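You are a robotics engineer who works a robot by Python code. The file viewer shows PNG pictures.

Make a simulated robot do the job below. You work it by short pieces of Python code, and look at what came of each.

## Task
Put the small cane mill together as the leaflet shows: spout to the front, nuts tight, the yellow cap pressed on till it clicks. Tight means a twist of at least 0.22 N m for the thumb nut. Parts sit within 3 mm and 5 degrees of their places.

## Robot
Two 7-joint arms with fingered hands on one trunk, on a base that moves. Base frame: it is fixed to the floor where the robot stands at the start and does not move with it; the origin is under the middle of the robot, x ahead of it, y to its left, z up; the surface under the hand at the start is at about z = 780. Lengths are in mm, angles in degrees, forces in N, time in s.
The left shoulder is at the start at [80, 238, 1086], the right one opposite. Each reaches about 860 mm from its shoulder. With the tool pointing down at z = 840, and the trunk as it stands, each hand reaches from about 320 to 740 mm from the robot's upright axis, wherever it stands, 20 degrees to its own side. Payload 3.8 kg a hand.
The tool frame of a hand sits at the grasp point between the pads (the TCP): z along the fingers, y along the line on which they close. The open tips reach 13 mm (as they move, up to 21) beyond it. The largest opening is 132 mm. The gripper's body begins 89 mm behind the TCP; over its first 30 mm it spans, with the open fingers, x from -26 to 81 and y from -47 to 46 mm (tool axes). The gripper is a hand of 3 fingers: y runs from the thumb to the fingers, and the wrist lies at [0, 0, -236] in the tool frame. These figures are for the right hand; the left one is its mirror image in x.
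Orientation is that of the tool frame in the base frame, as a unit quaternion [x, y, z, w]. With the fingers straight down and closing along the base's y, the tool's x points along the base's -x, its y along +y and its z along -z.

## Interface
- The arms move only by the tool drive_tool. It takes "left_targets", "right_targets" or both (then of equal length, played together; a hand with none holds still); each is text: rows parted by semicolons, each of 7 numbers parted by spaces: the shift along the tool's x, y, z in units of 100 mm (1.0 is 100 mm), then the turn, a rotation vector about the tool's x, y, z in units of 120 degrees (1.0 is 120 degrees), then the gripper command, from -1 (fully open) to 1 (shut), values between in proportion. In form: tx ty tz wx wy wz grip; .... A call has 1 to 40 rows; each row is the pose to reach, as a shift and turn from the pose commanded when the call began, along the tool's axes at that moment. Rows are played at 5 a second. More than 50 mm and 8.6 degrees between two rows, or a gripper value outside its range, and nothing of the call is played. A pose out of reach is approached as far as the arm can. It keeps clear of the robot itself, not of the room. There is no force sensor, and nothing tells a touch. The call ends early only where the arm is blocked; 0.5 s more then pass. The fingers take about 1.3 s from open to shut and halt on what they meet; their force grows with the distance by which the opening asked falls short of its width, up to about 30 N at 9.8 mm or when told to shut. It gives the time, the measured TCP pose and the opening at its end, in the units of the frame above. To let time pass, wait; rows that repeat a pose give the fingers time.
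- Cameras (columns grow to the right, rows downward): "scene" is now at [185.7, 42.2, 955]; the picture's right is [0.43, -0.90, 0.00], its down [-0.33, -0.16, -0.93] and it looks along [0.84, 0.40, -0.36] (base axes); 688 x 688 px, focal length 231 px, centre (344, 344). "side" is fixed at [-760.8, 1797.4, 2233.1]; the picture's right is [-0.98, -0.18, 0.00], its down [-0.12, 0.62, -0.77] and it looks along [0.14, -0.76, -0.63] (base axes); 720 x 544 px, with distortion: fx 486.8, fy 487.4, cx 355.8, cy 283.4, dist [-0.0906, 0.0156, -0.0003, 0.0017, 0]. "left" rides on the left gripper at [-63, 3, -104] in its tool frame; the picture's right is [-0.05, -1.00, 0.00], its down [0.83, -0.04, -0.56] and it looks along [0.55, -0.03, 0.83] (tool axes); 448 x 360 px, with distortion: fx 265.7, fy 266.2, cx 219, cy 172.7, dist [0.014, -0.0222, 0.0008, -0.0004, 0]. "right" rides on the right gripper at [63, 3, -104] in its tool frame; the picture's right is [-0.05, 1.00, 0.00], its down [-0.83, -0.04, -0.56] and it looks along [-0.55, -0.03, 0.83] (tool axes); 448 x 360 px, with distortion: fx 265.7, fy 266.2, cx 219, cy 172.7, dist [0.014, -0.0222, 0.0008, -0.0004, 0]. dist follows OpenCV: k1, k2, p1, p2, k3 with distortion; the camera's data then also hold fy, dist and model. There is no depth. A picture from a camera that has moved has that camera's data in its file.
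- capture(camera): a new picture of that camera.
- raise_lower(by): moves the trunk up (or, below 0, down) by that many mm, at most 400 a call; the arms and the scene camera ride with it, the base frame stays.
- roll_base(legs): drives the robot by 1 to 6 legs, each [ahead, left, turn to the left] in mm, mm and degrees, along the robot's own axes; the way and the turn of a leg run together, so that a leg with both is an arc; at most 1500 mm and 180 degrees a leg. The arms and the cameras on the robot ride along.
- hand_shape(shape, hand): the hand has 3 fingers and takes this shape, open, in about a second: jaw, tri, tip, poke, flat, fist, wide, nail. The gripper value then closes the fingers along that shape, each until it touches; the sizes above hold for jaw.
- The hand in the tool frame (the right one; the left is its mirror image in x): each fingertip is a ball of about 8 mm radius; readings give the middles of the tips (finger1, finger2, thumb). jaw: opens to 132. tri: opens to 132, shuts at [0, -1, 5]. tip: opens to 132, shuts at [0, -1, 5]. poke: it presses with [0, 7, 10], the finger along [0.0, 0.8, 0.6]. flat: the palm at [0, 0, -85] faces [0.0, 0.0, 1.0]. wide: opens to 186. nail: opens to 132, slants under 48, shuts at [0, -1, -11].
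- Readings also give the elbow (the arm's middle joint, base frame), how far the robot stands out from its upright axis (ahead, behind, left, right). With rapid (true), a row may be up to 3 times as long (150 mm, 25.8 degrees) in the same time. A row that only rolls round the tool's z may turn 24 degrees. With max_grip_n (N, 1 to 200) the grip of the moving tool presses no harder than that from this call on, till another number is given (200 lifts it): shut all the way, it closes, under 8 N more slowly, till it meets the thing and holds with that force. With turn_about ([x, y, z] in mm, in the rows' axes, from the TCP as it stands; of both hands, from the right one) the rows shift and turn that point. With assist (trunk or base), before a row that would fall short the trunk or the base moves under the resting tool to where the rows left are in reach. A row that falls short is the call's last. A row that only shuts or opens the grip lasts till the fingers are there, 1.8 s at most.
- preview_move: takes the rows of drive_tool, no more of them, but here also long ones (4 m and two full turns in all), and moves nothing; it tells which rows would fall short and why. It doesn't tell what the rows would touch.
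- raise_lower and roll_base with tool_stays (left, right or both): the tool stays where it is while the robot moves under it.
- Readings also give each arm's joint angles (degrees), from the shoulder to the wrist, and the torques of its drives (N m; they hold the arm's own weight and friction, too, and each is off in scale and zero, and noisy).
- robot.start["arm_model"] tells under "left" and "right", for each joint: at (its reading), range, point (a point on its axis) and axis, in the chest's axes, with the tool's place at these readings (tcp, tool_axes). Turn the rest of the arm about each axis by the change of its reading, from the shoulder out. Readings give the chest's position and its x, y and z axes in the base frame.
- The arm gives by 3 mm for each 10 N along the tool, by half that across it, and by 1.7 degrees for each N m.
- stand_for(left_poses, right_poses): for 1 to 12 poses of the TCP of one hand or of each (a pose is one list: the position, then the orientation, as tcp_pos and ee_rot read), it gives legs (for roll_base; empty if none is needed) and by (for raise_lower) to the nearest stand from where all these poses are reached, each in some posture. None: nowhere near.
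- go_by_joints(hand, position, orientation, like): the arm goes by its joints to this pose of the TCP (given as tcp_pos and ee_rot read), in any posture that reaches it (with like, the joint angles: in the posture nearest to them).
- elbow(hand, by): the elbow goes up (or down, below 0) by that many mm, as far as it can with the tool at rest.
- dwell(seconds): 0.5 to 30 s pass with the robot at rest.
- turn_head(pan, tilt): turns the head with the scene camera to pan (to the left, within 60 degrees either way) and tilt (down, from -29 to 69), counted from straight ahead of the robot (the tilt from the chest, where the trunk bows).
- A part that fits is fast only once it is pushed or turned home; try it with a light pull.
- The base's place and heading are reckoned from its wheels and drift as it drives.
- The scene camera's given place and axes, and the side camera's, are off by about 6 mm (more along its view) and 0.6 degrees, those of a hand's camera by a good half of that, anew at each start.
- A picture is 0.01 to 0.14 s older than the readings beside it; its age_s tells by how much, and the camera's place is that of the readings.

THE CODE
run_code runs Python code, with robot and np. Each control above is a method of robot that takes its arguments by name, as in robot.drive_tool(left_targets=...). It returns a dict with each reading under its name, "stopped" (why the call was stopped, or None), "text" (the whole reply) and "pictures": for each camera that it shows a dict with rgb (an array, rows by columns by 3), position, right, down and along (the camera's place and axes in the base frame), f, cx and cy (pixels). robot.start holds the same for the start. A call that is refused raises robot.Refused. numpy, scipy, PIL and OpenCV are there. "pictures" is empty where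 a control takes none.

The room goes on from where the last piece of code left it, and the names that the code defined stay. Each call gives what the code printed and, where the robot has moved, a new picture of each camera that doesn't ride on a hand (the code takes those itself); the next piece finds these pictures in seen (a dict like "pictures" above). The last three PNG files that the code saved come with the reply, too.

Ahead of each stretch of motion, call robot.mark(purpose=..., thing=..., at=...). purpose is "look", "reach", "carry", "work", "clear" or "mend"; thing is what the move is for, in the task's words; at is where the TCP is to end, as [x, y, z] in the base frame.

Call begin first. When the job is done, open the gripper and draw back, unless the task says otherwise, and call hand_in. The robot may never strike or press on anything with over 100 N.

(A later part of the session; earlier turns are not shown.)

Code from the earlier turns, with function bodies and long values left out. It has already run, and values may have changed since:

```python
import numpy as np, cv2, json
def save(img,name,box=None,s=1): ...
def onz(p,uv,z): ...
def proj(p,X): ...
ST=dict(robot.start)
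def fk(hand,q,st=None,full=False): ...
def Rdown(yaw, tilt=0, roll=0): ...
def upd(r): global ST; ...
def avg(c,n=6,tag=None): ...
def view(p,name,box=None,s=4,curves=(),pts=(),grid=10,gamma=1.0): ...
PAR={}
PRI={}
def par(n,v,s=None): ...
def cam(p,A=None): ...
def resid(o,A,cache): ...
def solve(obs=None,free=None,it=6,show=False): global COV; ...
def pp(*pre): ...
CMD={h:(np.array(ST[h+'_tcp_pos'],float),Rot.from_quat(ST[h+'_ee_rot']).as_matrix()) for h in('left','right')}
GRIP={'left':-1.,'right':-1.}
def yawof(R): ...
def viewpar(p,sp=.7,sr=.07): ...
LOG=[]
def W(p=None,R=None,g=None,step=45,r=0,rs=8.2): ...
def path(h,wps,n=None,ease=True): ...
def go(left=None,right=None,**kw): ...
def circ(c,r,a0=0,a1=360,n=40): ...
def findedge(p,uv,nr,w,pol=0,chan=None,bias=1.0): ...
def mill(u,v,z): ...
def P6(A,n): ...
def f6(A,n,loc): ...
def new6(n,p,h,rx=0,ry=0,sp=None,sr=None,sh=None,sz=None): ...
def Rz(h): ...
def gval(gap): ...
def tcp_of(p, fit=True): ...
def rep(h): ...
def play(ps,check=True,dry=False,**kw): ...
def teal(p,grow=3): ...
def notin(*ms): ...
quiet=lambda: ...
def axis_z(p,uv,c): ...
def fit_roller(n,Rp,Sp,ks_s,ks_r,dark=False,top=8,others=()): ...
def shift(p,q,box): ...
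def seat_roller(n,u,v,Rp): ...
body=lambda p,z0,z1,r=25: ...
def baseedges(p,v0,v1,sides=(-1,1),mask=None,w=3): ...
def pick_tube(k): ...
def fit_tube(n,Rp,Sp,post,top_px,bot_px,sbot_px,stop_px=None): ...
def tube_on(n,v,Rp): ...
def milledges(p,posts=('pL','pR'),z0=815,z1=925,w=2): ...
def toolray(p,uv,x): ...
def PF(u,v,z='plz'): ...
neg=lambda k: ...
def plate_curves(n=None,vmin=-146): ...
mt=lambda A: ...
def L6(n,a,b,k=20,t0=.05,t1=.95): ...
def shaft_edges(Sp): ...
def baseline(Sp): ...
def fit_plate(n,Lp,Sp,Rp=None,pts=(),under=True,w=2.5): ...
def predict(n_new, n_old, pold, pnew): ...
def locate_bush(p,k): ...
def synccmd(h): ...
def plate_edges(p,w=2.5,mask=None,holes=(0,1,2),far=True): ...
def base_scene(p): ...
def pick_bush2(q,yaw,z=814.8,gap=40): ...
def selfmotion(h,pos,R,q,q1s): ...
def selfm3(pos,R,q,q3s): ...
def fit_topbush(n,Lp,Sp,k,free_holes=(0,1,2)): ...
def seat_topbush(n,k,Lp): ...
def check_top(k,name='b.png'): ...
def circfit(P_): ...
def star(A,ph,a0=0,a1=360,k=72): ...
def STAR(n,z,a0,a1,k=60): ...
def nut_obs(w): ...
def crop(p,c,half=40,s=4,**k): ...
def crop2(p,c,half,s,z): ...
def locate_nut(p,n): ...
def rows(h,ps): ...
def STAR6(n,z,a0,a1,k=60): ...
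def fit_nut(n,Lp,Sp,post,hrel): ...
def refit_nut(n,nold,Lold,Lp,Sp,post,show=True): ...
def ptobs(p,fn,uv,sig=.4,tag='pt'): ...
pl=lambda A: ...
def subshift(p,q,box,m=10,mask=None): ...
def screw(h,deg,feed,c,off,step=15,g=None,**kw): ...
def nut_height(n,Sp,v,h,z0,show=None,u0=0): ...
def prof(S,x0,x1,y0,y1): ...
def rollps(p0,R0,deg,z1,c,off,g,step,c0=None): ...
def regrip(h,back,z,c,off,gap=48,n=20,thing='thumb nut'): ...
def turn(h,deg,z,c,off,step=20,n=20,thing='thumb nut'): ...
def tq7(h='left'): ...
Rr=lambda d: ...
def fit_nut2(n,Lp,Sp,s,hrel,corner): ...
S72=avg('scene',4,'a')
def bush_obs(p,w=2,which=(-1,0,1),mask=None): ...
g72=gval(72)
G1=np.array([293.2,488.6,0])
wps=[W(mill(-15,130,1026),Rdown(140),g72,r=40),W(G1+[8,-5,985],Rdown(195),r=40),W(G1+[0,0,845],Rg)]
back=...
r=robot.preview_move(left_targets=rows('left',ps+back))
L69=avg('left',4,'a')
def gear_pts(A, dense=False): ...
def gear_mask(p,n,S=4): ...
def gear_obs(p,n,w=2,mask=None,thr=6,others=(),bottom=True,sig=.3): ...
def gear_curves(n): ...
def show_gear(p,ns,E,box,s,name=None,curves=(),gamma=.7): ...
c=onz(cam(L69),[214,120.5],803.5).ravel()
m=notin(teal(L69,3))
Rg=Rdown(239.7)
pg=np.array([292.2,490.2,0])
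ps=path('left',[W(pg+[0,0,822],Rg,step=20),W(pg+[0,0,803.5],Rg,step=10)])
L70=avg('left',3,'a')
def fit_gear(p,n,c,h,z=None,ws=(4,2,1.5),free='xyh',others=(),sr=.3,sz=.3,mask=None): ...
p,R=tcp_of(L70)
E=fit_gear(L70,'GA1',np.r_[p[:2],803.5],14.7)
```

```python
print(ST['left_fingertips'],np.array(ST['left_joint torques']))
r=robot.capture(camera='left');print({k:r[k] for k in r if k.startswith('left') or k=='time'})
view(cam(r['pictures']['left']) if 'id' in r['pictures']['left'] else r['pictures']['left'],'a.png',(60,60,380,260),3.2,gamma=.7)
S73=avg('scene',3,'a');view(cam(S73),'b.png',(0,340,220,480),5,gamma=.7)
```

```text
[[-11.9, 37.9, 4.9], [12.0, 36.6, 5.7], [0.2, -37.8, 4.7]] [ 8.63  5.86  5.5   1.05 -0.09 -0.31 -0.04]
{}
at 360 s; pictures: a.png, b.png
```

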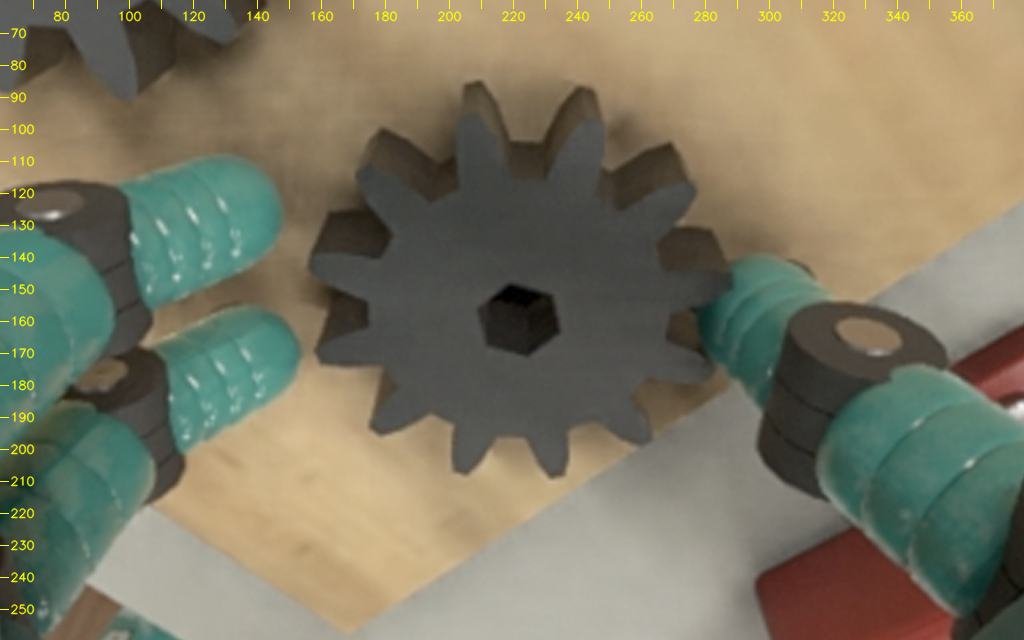

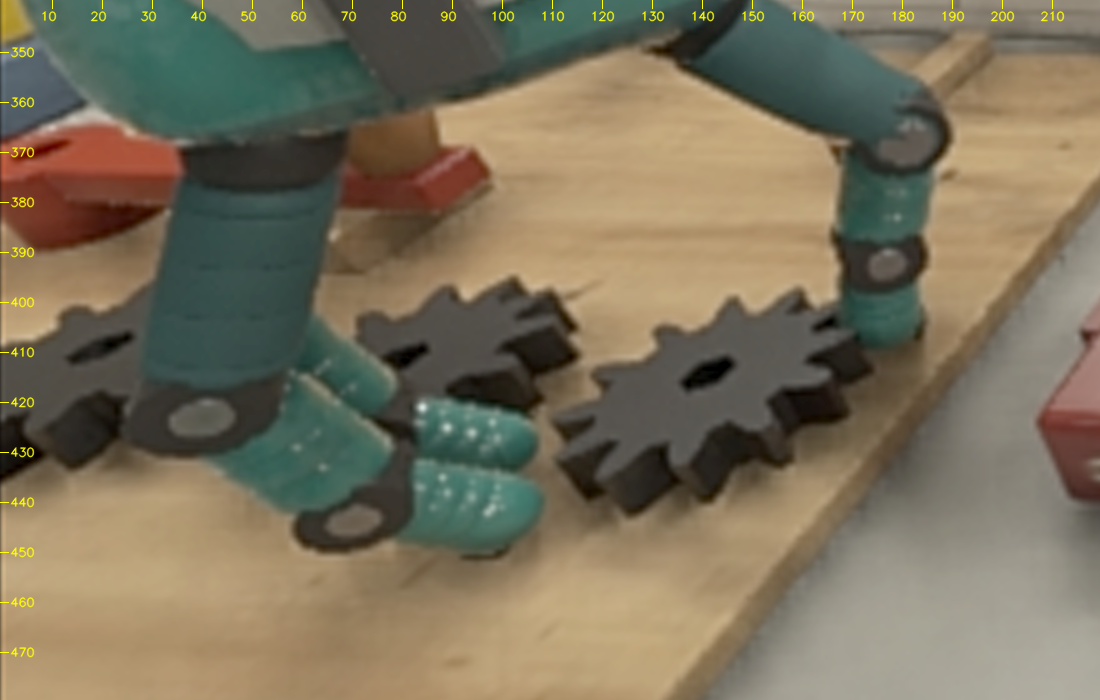

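```python
r=upd(robot.dwell(seconds=0.5));rep('left');print(ST['left_fingertips'],np.array(ST['left_joint torques']))
L71=avg('left',3,'a');print(subshift(L70,L71,(110,110,150,150)),subshift(L70,L71,(180,90,280,200)),subshift(L70,L71,(292,135,330,170)))
view(cam(L71),'a.png',(60,60,380,260),3.2,gamma=.7)
```

```text
left cmd [292.2 490.2 803.5] yaw 239.7 d [-1.8  0.3 -0.2] fk [-3.1  0.2  1.6] rot [0.1 0.3 0. ] gap 52.9 q [73, 83, -78, 128, -104, 69, 24] t 361.0
[[-11.9, 32.3, 5.4], [12.7, 32.2, 4.9], [0.2, -37.8, 4.7]] [ 8.41  5.91  5.68  1.03 -0.16 -0.41 -0.04]
[3.33 3.82 0.58] [ 0.69 -0.15  0.99] [ 1.61 -0.    0.99]
at 361 s; pictures: scene, side, a.png
```

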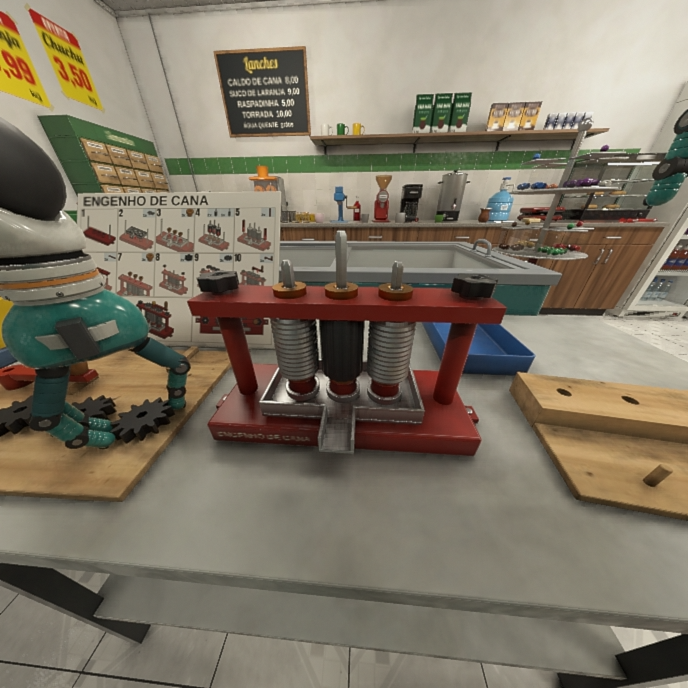

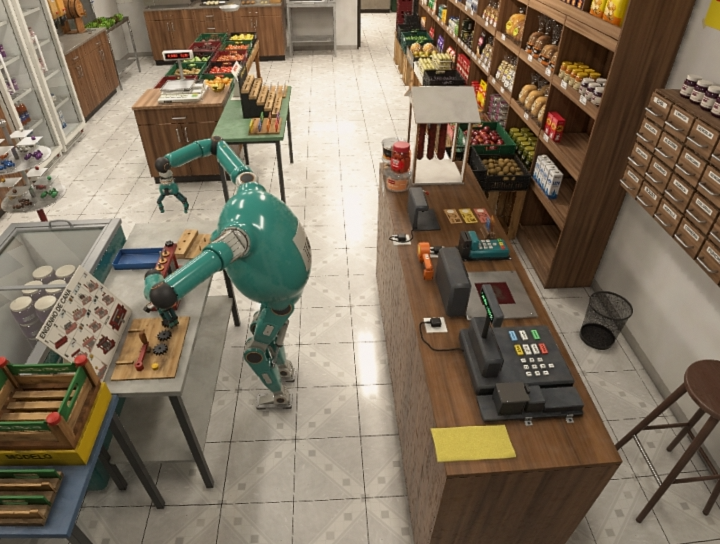

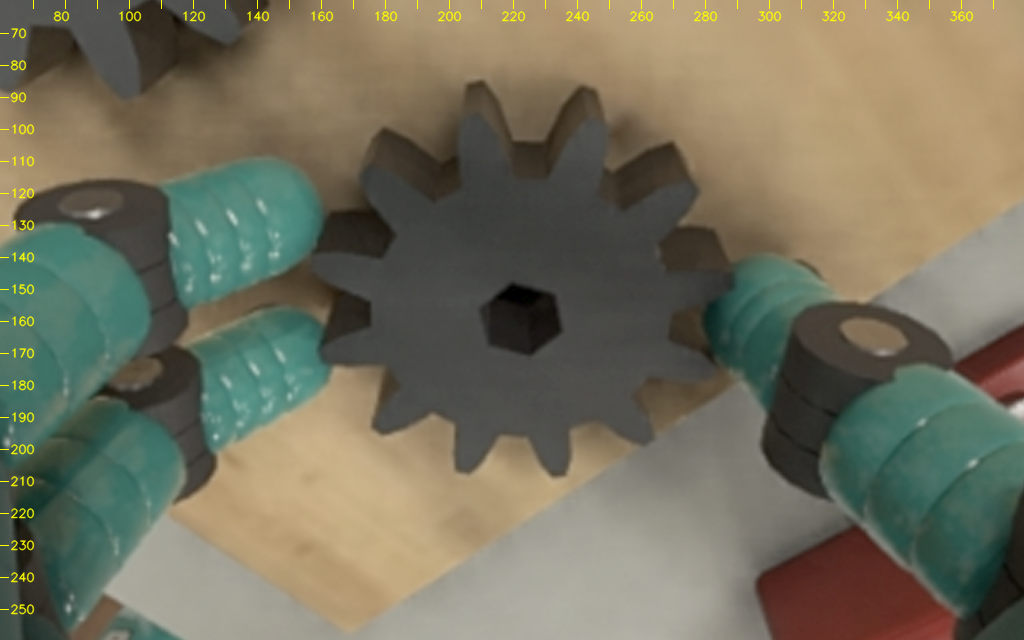

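```python
p0,R0=CMD['left'];Rp=Rdown(283.2);pS=f6(PAR,'PL',[0,PAR['md'],0])[0];pS[2]=0;pt=pS-Rp@[-.9,-2.0,0]+[-.5,0,0]
wps=[W(p0+[0,0,20],R0,step=10),W(mill(-40,228,965),Rdown(255),r=50),W(mill(-12,140,1018),Rdown(272),r=40),W(pt+[0,0,1015],Rp,r=15,step=35),W(pt+[0,0,994.5],Rp,step=10)]
robot.mark(purpose='carry',thing='first gear',at=(pt+[0,0,966]).tolist())
go(wps,max_grip_n=20)
L72=avg('left',4,'a');S74=avg('scene',4,'a');R50=avg('right',3,'a')
u3,v3=proj(cam(S74),mill(0,52,975))[0].astype(int)
save(np.hstack([view(cam(L72),None,(100,0,350,260),2.6,gamma=.7,curves=plate_curves('PL')[:0]),view(cam(S74),None,(u3-48,v3-50,u3+48,v3+54),6.5,gamma=.7)[:676]]),'a.png');print(ST['left_fingertips'])
```

```text
left cmd [379.7 316.3 994.5] yaw 283.2 d [-1.1  0.2  0.1] fk [-0.6  0.3 -0.5] rot [-0.   0.2  0. ] gap 0.1 q [106, 57, -71, 114, -79, 91, 84] t 364.0
[[-11.8, 0.9, 4.0], [11.5, 1.3, 4.3], [0.6, -2.6, 1.8]]
at 364 s; pictures: scene, side, a.png
```

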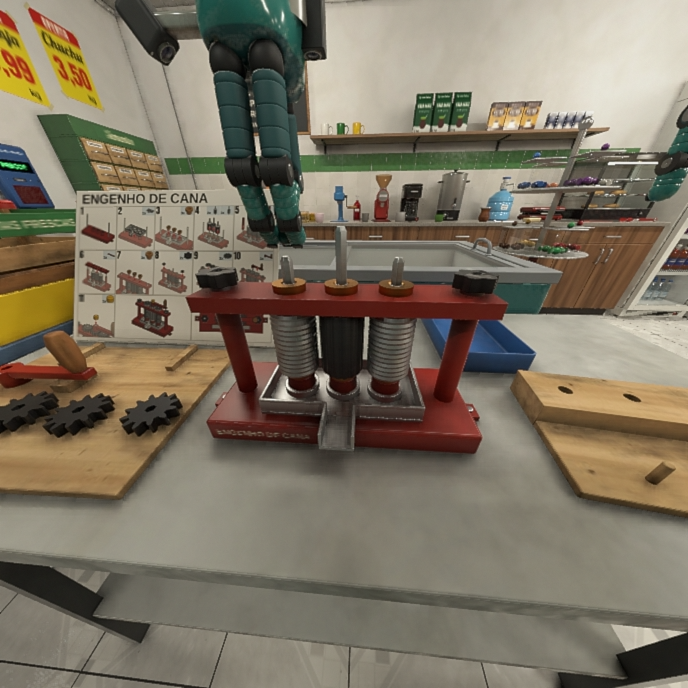

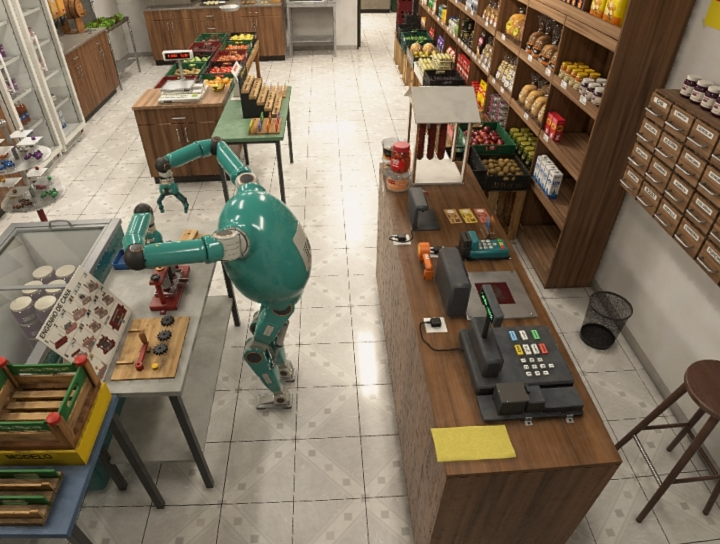

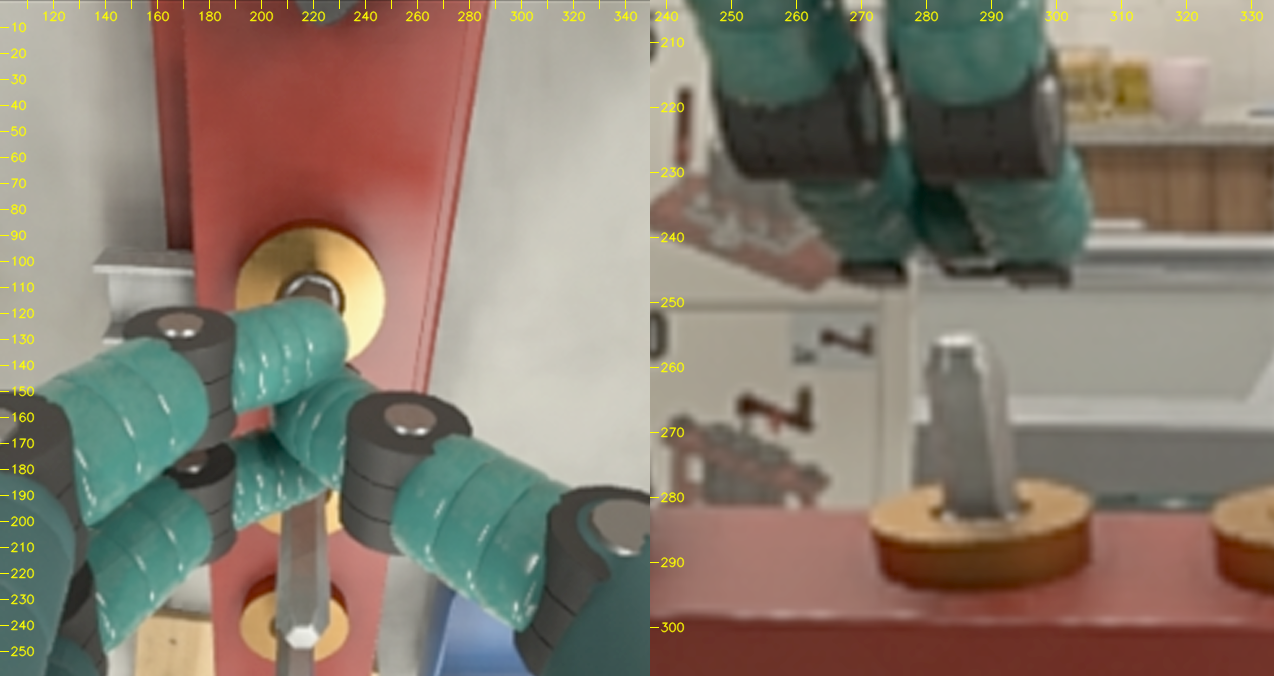

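```python
viewpar(S74,2,.2);viewpar(S72,2,.2)
for S,n,c0 in((S72,'GS0',[293.2,488.6]),(S74,'GS1',None)):
    Es=plate_edges(S,2.5,notin(teal(S,2)),holes=())+base_scene(S)
    with quiet(): solve(Es,lambda k:k.startswith('v%d_'%S['id']))
    if c0 is None:
        c0=onz(cam(S),[151.5,411.5],803.5).ravel()[:2];print(c0)
    best_=None
    for h in(0,7.5,15,22.5):
        E=fit_gear(S,n,np.r_[c0,803.5],h,ws=(2.5,1.5,1.2),sr=.1,sz=.1)
        cache={};sc=sum((np.abs(resid(o,PAR,cache))<.4).sum() for o in E)
        if best_ is None or sc>best_[0]: best_=(sc,P6(PAR,n).copy(),PAR[n+'h'])
    print(n,best_);E=fit_gear(S,n,best_[1],best_[2],ws=(1.5,1.2),sr=.1,sz=.1)
    globals()['im_'+n]=show_gear(S,[n],E,(100,380,200,450),6)
save(np.hstack([im_GS0,im_GS1]),'a.png')
print(subshift(S72,S74,(45,392,115,435)),subshift(S72,S74,(0,392,50,435),m=0) if 0 else '')
```

```text
GS0 (np.int64(45), array([293.5 , 489.8 , 803.48]), np.float64(14.417614152534444))
[297.51 477.52]
GS1 (np.int64(28), array([298.43, 482.15, 803.51]), np.float64(13.738756685783072))
[ 0.01 -0.07  0.95]
at 364 s; pictures: a.png
```

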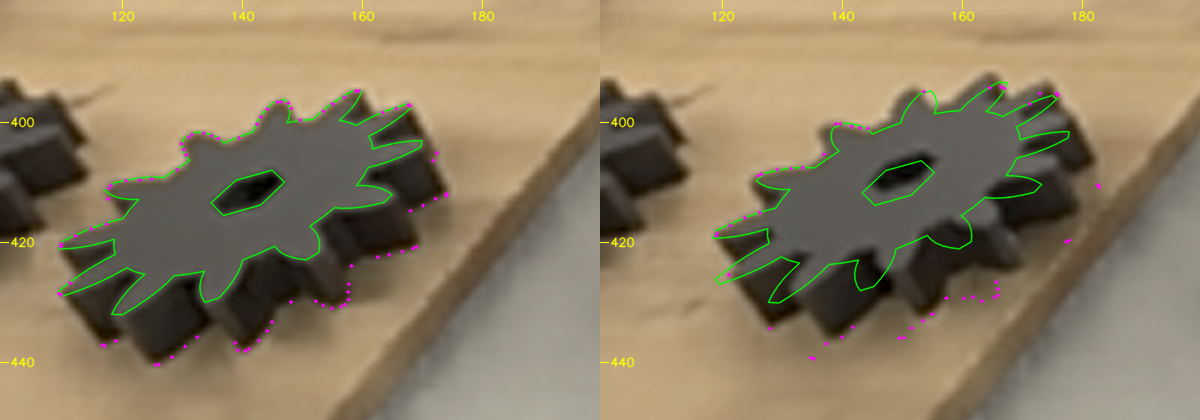

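```python
def gear_search(p,n,c0,dx=4,hs=np.arange(0,30,3),z=803.5,step=1.):
    c=cam(p);P,_=gear_pts(PAR,True);out=[];img=p['rgb'].astype(float);sc=img[...,0]-img[...,2]
    uv0=proj(c,np.r_[c0[:2],z-7])[0];R=int(np.abs(proj(c,circ([c0[0],c0[1],z],40))-uv0).max())+3;x0,y0=int(uv0[0])-R,int(uv0[1])-R
    sub=cv2.resize(np.clip(sc[y0:y0+2*R,x0:x0+2*R],8,40).astype(np.float32),None,fx=3,fy=3,interpolation=cv2.INTER_LINEAR);sub=24-sub
    I=lambda uv:np.round(((uv-[x0,y0]+.5)*3-.5)*16).astype(np.int32)
    for h in hs:
        Q=P@Rz(h).T
        for x in np.arange(-dx,dx+.1,step):
            for y in np.arange(-dx,dx+.1,step):
                M=np.zeros(sub.shape,np.uint8)
                for dz in(0,5,10,15): cv2.fillPoly(M,[I(proj(c,Q+[c0[0]+x,c0[1]+y,z-dz]))],1,shift=4)
                out.append(((sub*M).sum(),c0[0]+x,c0[1]+y,h))
    out.sort(reverse=True);return out[:4]
o=gear_search(S74,'GS1',[300,482]);print(np.round(o,1))
E=fit_gear(S74,'GS1',np.r_[o[0][1:3],803.5],o[0][3],ws=(1.2,1.),sr=.1,sz=.1);pp('GS1')
show_gear(S74,['GS1'],E,(100,380,200,450),9,'a.png')
```

```text
[[183326.9    300.     483.      21. ]
 [182993.9    300.     482.      21. ]
 [182332.1    301.     483.      21. ]
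 [181799.     300.     482.      24. ]]
GS1x=300.95(0.13)  GS1y=484.74(0.22)  GS1z=803.49(0.10)  GS1h=21.43(0.28)  GS1rx=-0.03(0.10)  GS1ry=0.02(0.10)
at 364 s; pictures: a.png
```

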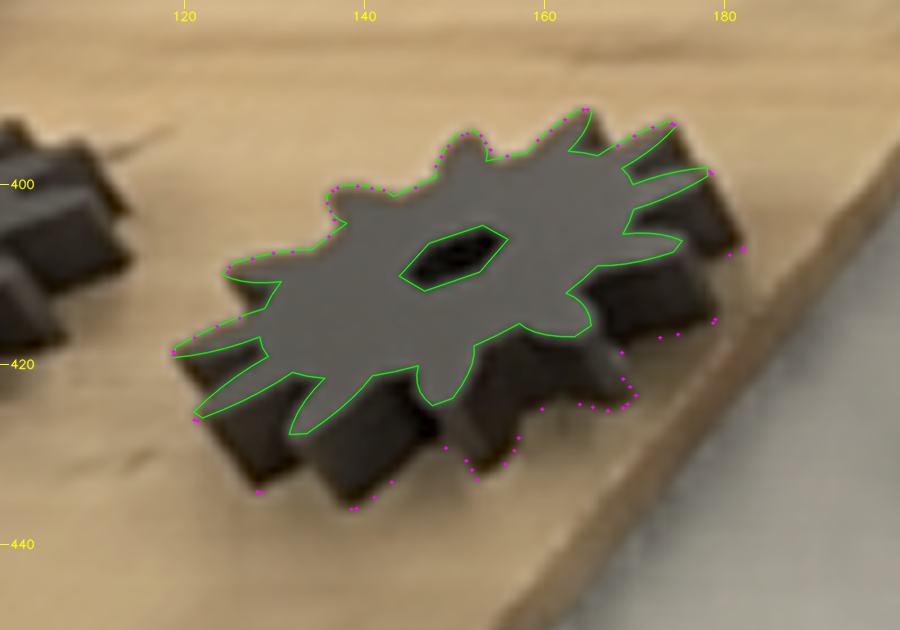

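```python
p0,R0=CMD['left'];G1=np.array([300.0,484.6,0]);Rg=Rdown(246.5)
wps=[W(p0+[-3,12,10],R0,gval(10),r=8),W(mill(-20,160,1003),Rdown(270),g72,r=40),W(G1+[4,-6,945],Rdown(256),r=40),W(G1+[0,0,838],Rg)]
robot.mark(purpose='mend',thing='first gear',at=(G1+[0,0,802.5]).tolist())
go(wps)
L73=avg('left',4,'a');E=fit_gear(L73,'GA2',np.r_[G1[:2]+[.5,1],803.5],21.5,ws=(5,3,1.5),sz=1.);pp('GA2')
p,R=tcp_of(L73);print('in tool',R.T@(P6(PAR,'GA2')-p),PAR['GA2h']-yawof(R),p)
show_gear(L73,['GA2'],E,(110,50,330,230),4.5,'a.png')
```

```text
left cmd [300.  484.6 838. ] yaw 246.5 d [2.6 1.6 2.3] fk [2.6 1.7 2.1] rot [ 0.   0.  -0.1] gap 72.9 q [78, 84, -76, 128, -98, 72, 30] t 366.0
GA2x=300.56(0.07)  GA2y=485.63(0.13)  GA2z=802.55(0.25)  GA2h=21.59(0.13)  GA2rx=-0.11(0.25)  GA2ry=0.07(0.25)
in tool [ 1.79  1.53 35.45] -224.85767037707245 [302.66 486.59 838.  ]
at 366 s; pictures: scene, side, a.png
```

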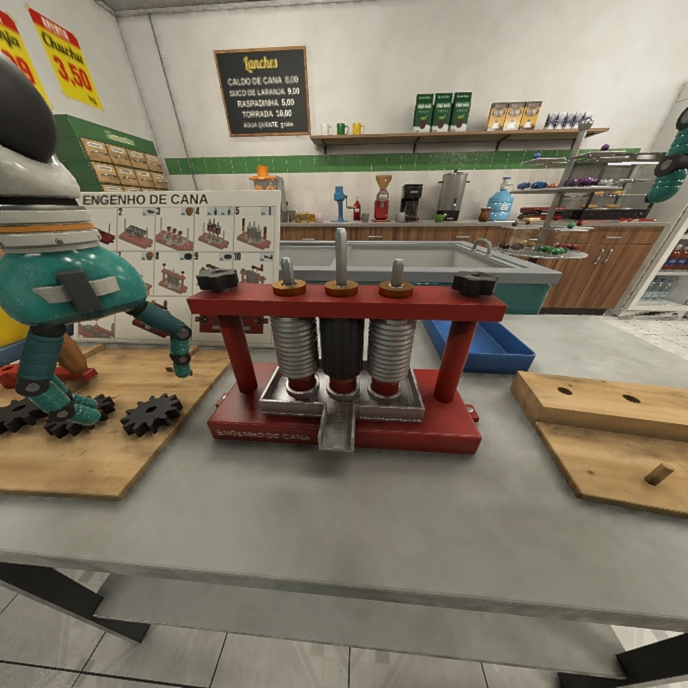

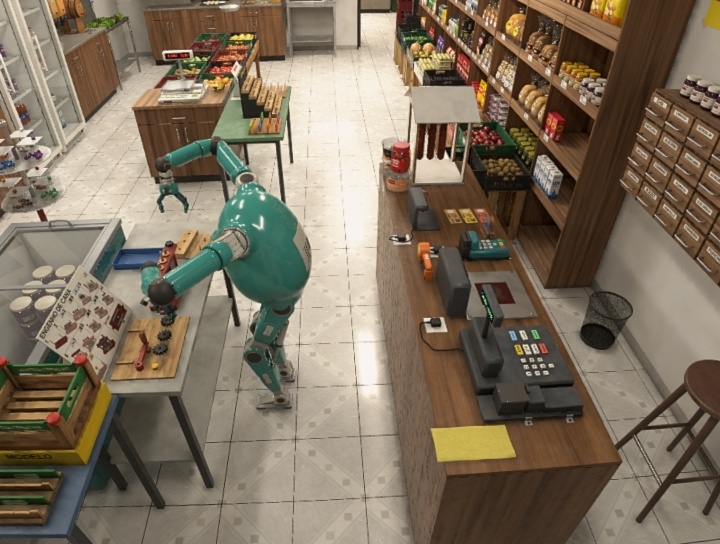

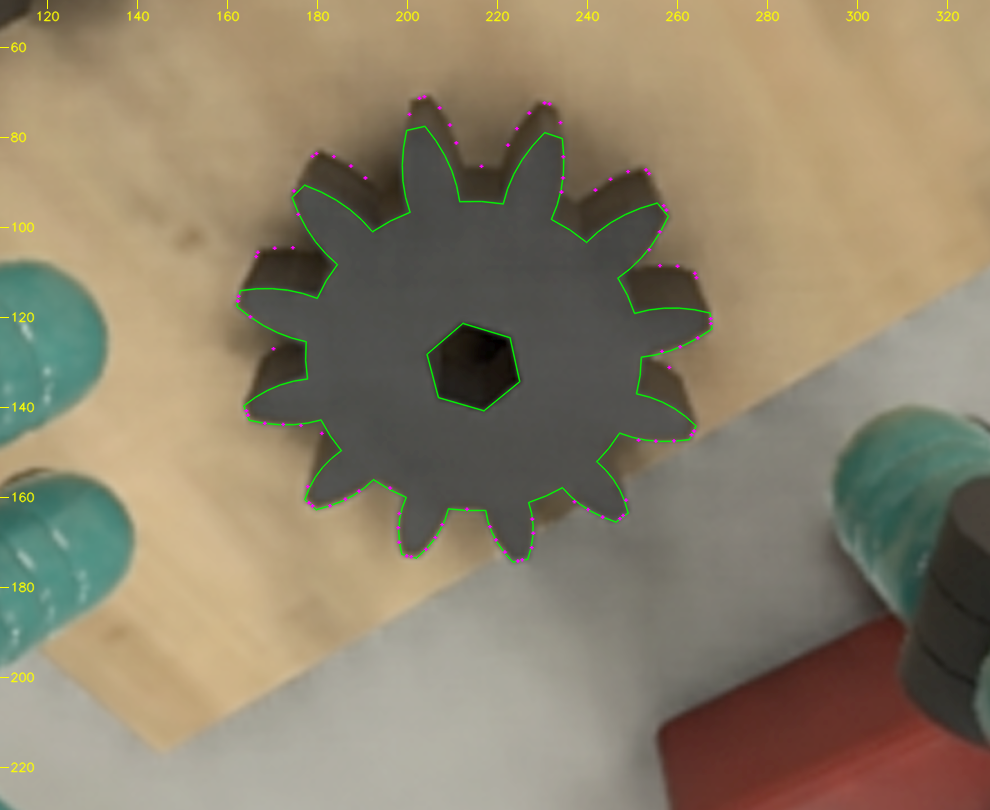

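```python
pg=np.array([301.5,484.8,0]);Rg=Rdown(246.6)
robot.mark(purpose='mend',thing='first gear',at=(pg+[0,0,802]).tolist())
play({'left':path('left',[W(pg+[0,0,818],Rg,step=20),W(pg+[0,0,802.3],Rg,gval(68),step=8)])},max_grip_n=25)
L74=avg('left',3,'a');E=fit_gear(L74,'GA3',P6(PAR,'GA2')+[0,0,1],21.6,ws=(5,3,1.5),sz=1.5);pp('GA3')
p,R=tcp_of(L74);print('in tool',R.T@(P6(PAR,'GA3')-p),PAR['GA3h']-yawof(R),p,ST['left_fingertips'],np.array(ST['left_joint torques']))
show_gear(L74,['GA3'],E,(90,70,350,250),4,'a.png')
S75=avg('scene',3,'a');view(cam(S75),'b.png',(40,360,220,470),6,gamma=.7)
```

```text
left cmd [301.5 484.8 802.3] yaw 246.6 d [1.2 0.8 1.9] fk [2.3 0.8 2.9] rot [ 0.2  0.3 -0. ] gap 68.4 q [74, 81, -78, 126, -103, 70, 31] t 367.3
GA3x=301.10(0.06)  GA3y=486.84(0.11)  GA3z=804.07(0.17)  GA3h=21.47(0.12)  GA3rx=-0.01(0.22)  GA3ry=0.01(0.23)
in tool [1.86 2.17 0.61] -225.03889058005902 [303.84 487.68 804.67] [[-11.7, 43.3, 4.7], [12.0, 41.8, 4.5], [0.4, -42.9, 4.0]] [ 7.71  4.94  4.11  0.99 -0.14 -0.18  0.03]
at 367 s; pictures: scene, side, a.png, b.png
```

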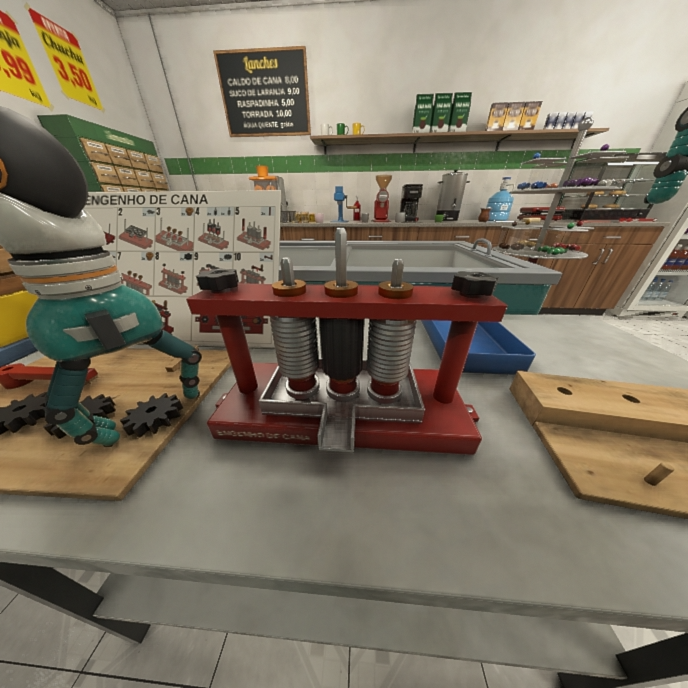

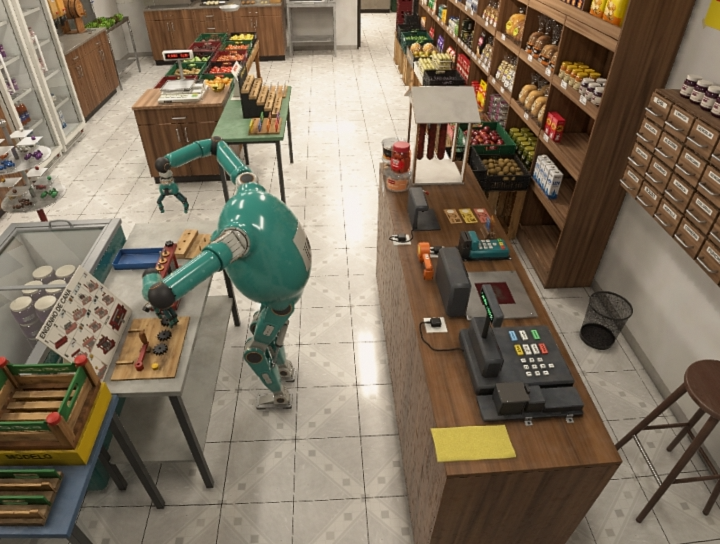

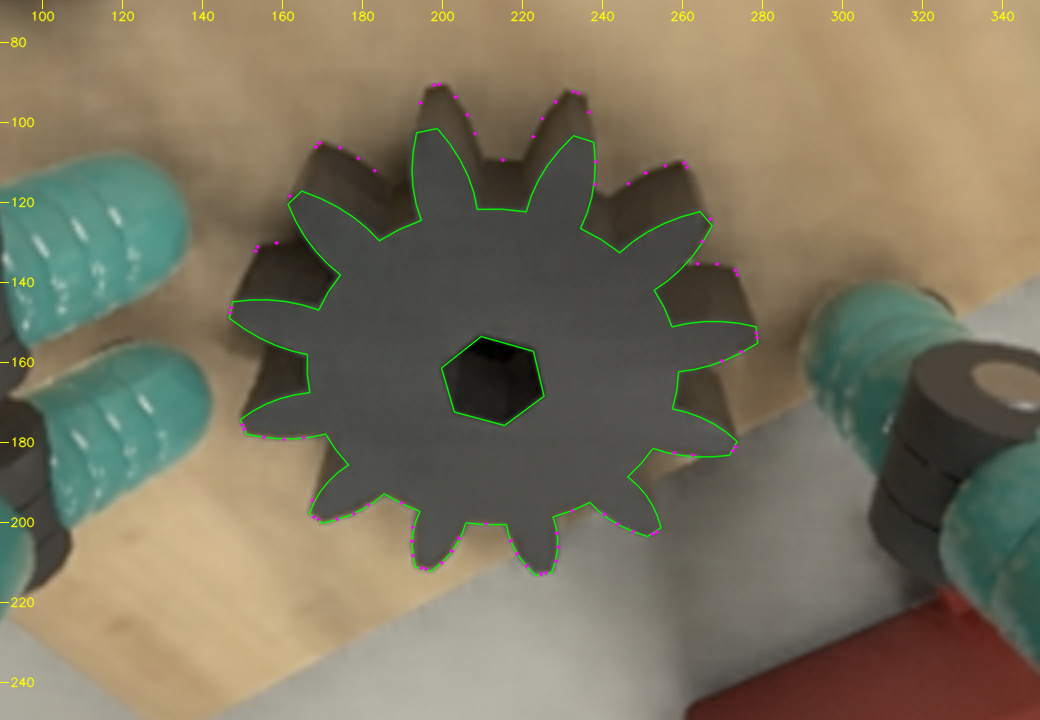

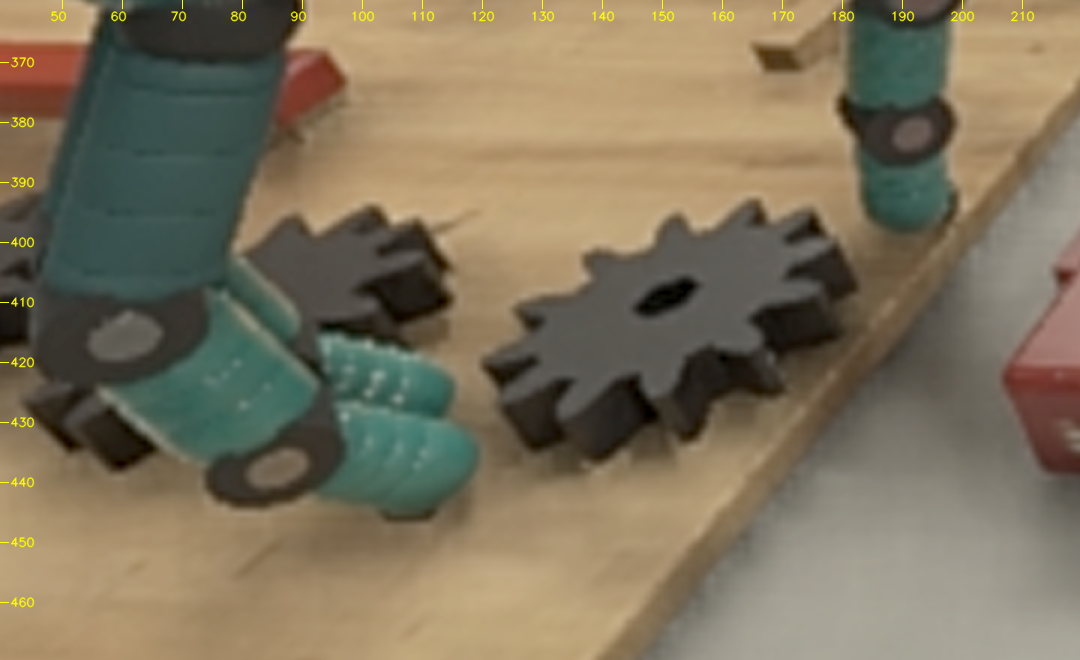

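```python
def jac(h,st):
    q=np.array(st[h+'_joint angles'],float);J=[]
    for i in range(7):
        dq=q.copy();dq[i]+=.1
        try: a=fk(h,q);b=fk(h,dq)
        except TypeError: a=fk(h,q,st);b=fk(h,dq,st)
        J.append((b[0]-a[0])/np.radians(.1)/1000)
    return np.array(J)
for h,c,m,st in LOG[-7:]:
    print(c[0].round(1),np.round(m[0]-c[0],1),np.array(st['left_joint torques']),st['left_finger_gap'])
print(jac('left',ST).round(3))
for h,c,m,st in LOG:
    if h=='left' and c[0][2]<856 and c[0][1]>400: print(c[0].round(1),np.round(m[0]-c[0],1),np.array(st['left_joint torques'])[:4],st['left_finger_gap'])
```

```text
[421.2 147.1 956.9] [ 1.1 -0.4 -0.9] [15.16  3.32  7.25  0.2   0.03 -0.02  0.03] 47.3
[ 398.2  252.5 1026. ] [0.3 1.6 1.6] [14.34  3.08  7.2  -1.01  0.09  0.07 -0.05] 68.6
[293.2 488.6 845. ] [-0.6 -1.1  0.1] [ 8.54  5.46  5.98  0.83 -0.09 -0.07 -0.04] 72.0
[292.2 490.2 803.5] [-1.6  0.2 -0.3] [ 8.63  5.86  5.5   1.05 -0.09 -0.31 -0.04] 58.1
[379.7 316.3 994.5] [-1.1  0.2  0.1] [12.77  3.84  6.81 -0.64 -0.04 -0.05 -0.08] 0.1
[300.  484.6 838. ] [2.6 1.6 2.3] [ 9.    6.17  6.06  0.56 -0.08 -0.03  0.02] 72.9
[301.5 484.8 802.3] [1.2 0.8 1.9] [ 7.71  4.94  4.11  0.99 -0.14 -0.18  0.03] 68.4
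[[ 0.37 -0.06  0.31]
 [-0.01  0.44  0.11]
 [ 0.34 -0.11  0.26]
 [-0.24 -0.3   0.05]
 [-0.18 -0.13  0.  ]
 [-0.14  0.19  0.  ]
 [-0.    0.    0.  ]]
[348.3 506.1 850. ] [ 3.  -0.4 -4. ] [ 9.52  5.26  6.86 -0.1 ] 51.5
[347.8 506.3 813. ] [ 1.8  0.  -0.3] [ 8.78  5.51  6.35 -0.14] 50.9
[347.8 506.3 813. ] [ 2.6 -0.5 -1. ] [8.85 5.2  6.49 0.08] 24.7
[213.2 573.5 840. ] [ 1.5  0.3 -0.5] [ 3.5   4.85  5.32 -0.12] 45.6
[210.  571.3 813.6] [ 0.1 -1.8 -0.6] [ 3.28  5.26  5.06 -0.11] 24.2
[197.7 626.1 835. ] [-1.7  1.2 -0.7] [ 1.86  4.26  4.83 -0.87] 45.3
[199.2 625.3 814. ] [-0.8  0.9 -0.9] [ 2.8   4.59  5.21 -0.48] 27.4
[389.3 638.9 842.3] [ 0.4 -0.9 -0.4] [ 9.9   6.24  7.11 -0.48] 69.2
[389.3 638.9 812.3] [-0.7  0.1 -0.3] [10.44  7.31  7.61 -0.27] 48.4
[389.3 638.9 837.3] [2.3 0.7 0.9] [12.29  7.23  8.74 -0.99] 48.4
[219.7 520.6 835. ] [ 5.5 -7.5 60.2] [ 3.99  5.75  3.37 -2.45] 43.7
[220.7 520.5 832. ] [ 1.3 -0.8  1.3] [ 7.32  2.33  3.45 -0.71] 43.7
[220.3 521.3 813.8] [0.9 0.5 0.8] [ 6.95  2.4   3.76 -0.4 ] 25.2
[179.6 671.3 832. ] [-1.3  1.   0.3] [ 3.72  8.71  4.94 -0.6 ] 44.7
[179.9 670.1 816. ] [-0.4 -0.8 -1.8] [ 3.9   8.69  5.12 -0.49] 25.9
[259.2 696.1 850. ] [-0.1 -0.9  0.3] [ 5.98  9.26  6.25 -0.89] 43.3
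[260.1 697.4 815.9] [ 1.7  0.6 -1.1] [ 6.28  9.63  6.28 -0.86] 25.4
[333.5 572.  830. ] [ 0.7 -0.3 -1.6] [8.76 7.96 6.73 0.35] 45.9
[333.9 571.9 806. ] [ 0.4 -0.4 -1. ] [9.1  7.94 6.8  0.48] 28.0
[178.7 727.7 850. ] [-1.7  2.6 -1.1] [ 3.81 10.17  5.55 -1.1 ] 47.5
[179.7 728.2 805.5] [-2.   0.1 -0.1] [ 4.14  9.7   4.56 -0.76] 28.3
[293.2 488.6 845. ] [-0.6 -1.1  0.1] [8.54 5.46 5.98 0.83] 72.0
[292.2 490.2 803.5] [-1.6  0.2 -0.3] [8.63 5.86 5.5  1.05] 58.1
[300.  484.6 838. ] [2.6 1.6 2.3] [9.   6.17 6.06 0.56] 72.9
[301.5 484.8 802.3] [1.2 0.8 1.9] [7.71 4.94 4.11 0.99] 68.4
at 367 s; pictures: none, as the robot has not moved
```

```python
p0,R0=CMD['left'];p1=p0+R0@[1.0,.8,0]+[0,0,3.1]
robot.mark(purpose='mend',thing='first gear',at=p1.tolist())
play({'left':[(p1,R0,GRIP['left']),(p1,R0,GRIP['left']),(p1,R0,1.),(p1,R0,1.),(p1,R0,1.)]},max_grip_n=25)
L75=avg('left',3,'a');E=fit_gear(L75,'GA4',P6(PAR,'GA3'),21.6,ws=(5,3,1.5),sz=1.5);pp('GA4')
p,R=tcp_of(L75);print('in tool',R.T@(P6(PAR,'GA4')-p),PAR['GA4h']-yawof(R),p,ST['left_fingertips'],np.array(ST['left_joint torques']))
show_gear(L75,['GA4'],E,(90,70,350,250),4,'a.png')
S76=avg('scene',3,'a');view(cam(S76),'b.png',(40,360,220,470),6,gamma=.7)
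```

```text
left cmd [300.4 484.2 805.4] yaw 246.6 d [ 0.7  0.2 -0.9] fk [1.  1.4 0.2] rot [ 0.1  0.1 -0. ] gap 48.2 q [74, 81, -78, 126, -104, 70, 32] t 369.4
GA4x=301.20(0.06)  GA4y=485.68(0.12)  GA4z=804.01(0.20)  GA4h=23.19(0.12)  GA4rx=-0.20(0.22)  GA4ry=0.01(0.24)
in tool [0.02 0.01 1.23] -223.39461779054005 [301.22 485.7  805.24] [[-11.9, 31.4, 4.9], [12.7, 32.8, 5.2], [0.2, -31.9, 2.6]] [ 8.92  5.54  5.99  0.85 -0.11 -0.25 -0.06]
at 369 s; pictures: scene, side, a.png, b.png
```

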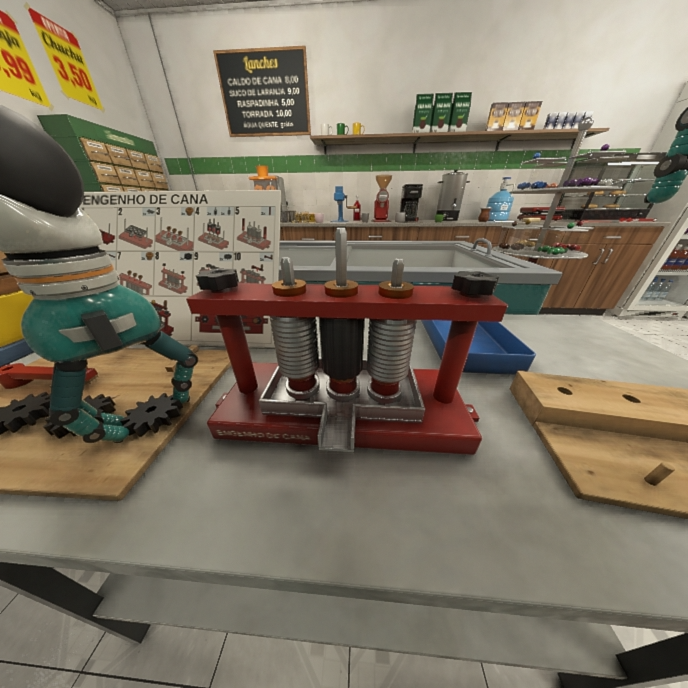

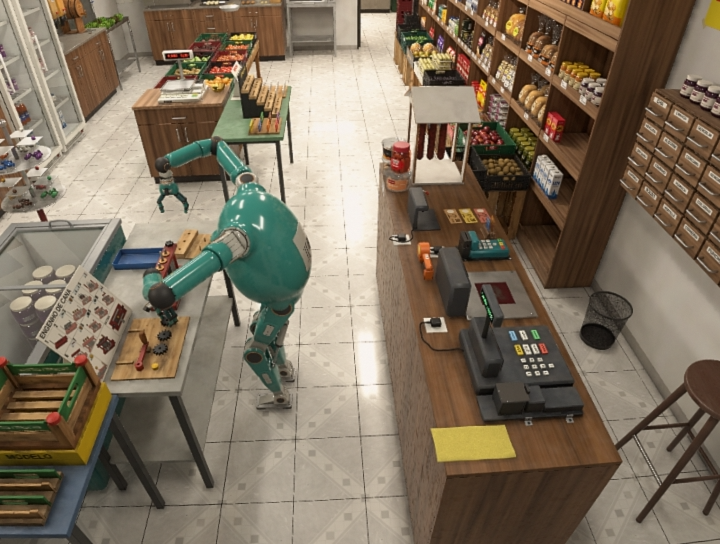

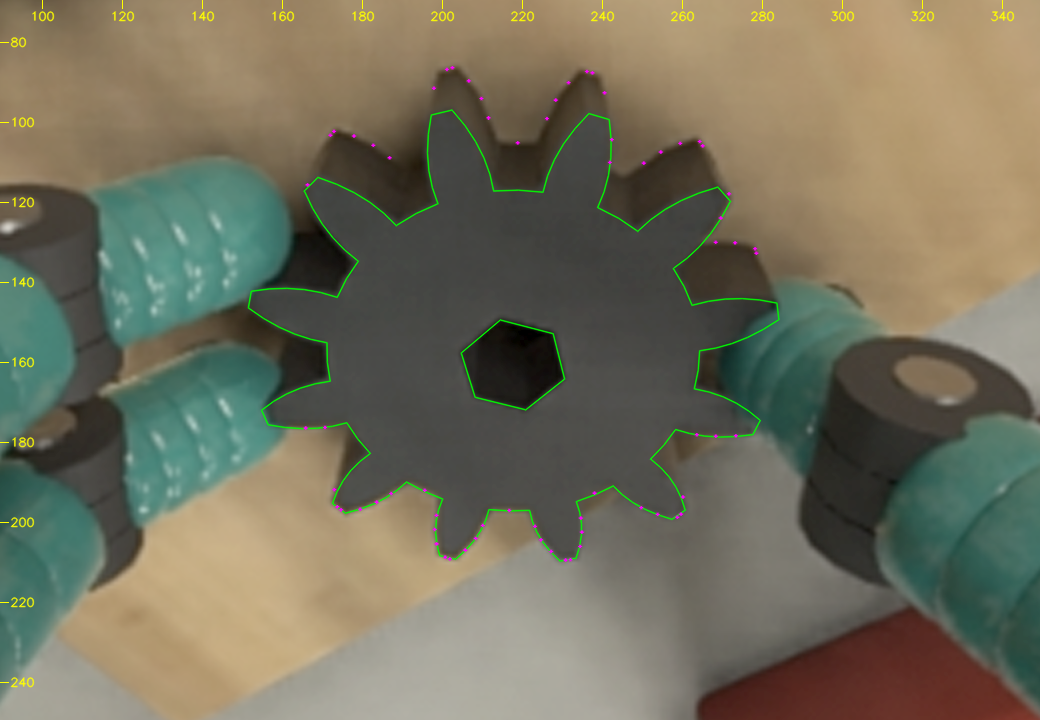

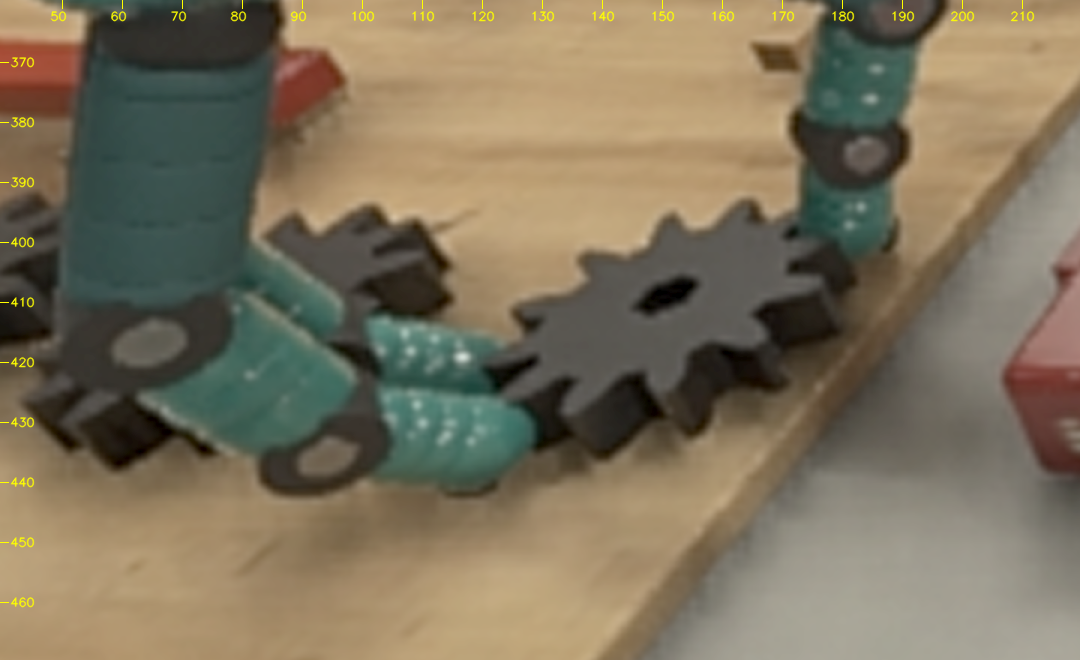

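```python
p0,R0=CMD['left']
robot.mark(purpose='carry',thing='first gear',at=(pt+[0,0,966]).tolist())
play({'left':[(p0+[0,0,z],R0,1.) for z in(2,6,12)]},max_grip_n=25)
L76=avg('left',3,'a');predict('GA5','GA4',L75,L76);E=fit_gear(L76,'GA5',P6(PAR,'GA5'),PAR['GA5h'],ws=(3,2,1.5),sz=1.5,sr=3);pp('GA5')
p,R=tcp_of(L76);print('in tool',R.T@(P6(PAR,'GA5')-p),PAR['GA5h']-yawof(R),p,ST['left_fingertips'],np.array(ST['left_joint torques']))
show_gear(L76,['GA5'],E,(90,70,350,250),4,'a.png')
PRI['Gk']=(15,3);solve(E,lambda s:s=='Gk' or s.startswith('GA5'));pp('Gk','GA5')
S77=avg('scene',3,'a');view(cam(S77),'b.png',(40,350,220,460),6,gamma=.7)
```

```text
left cmd [300.4 484.2 817.4] yaw 246.6 d [-0.1  0.4 -1.5] fk [ 0.   0.6 -0.3] rot [ 0.2 -0.  -0. ] gap 45.6 q [76, 82, -79, 127, -102, 70, 32] t 370.5
GA5x=300.74(0.06)  GA5y=485.94(0.13)  GA5z=816.74(0.23)  GA5h=24.43(0.14)  GA5rx=-0.15(0.31)  GA5ry=-0.46(0.38)
in tool [0.73 0.78 0.91] -222.08181009300588 [301.75 486.3  817.65] [[-11.7, 27.0, 4.2], [12.7, 32.8, 5.2], [0.1, -30.9, 3.0]] [10.1   6.34  6.71  1.19  0.01  0.08  0.02]
median abs px 0.10
Gk=13.74(0.31)  GA5x=300.89(0.07)  GA5y=486.40(0.16)  GA5z=817.33(0.27)  GA5h=24.49(0.13)  GA5rx=-0.06(0.31)  GA5ry=-0.59(0.37)
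at 371 s; pictures: scene, side, a.png, b.png
```

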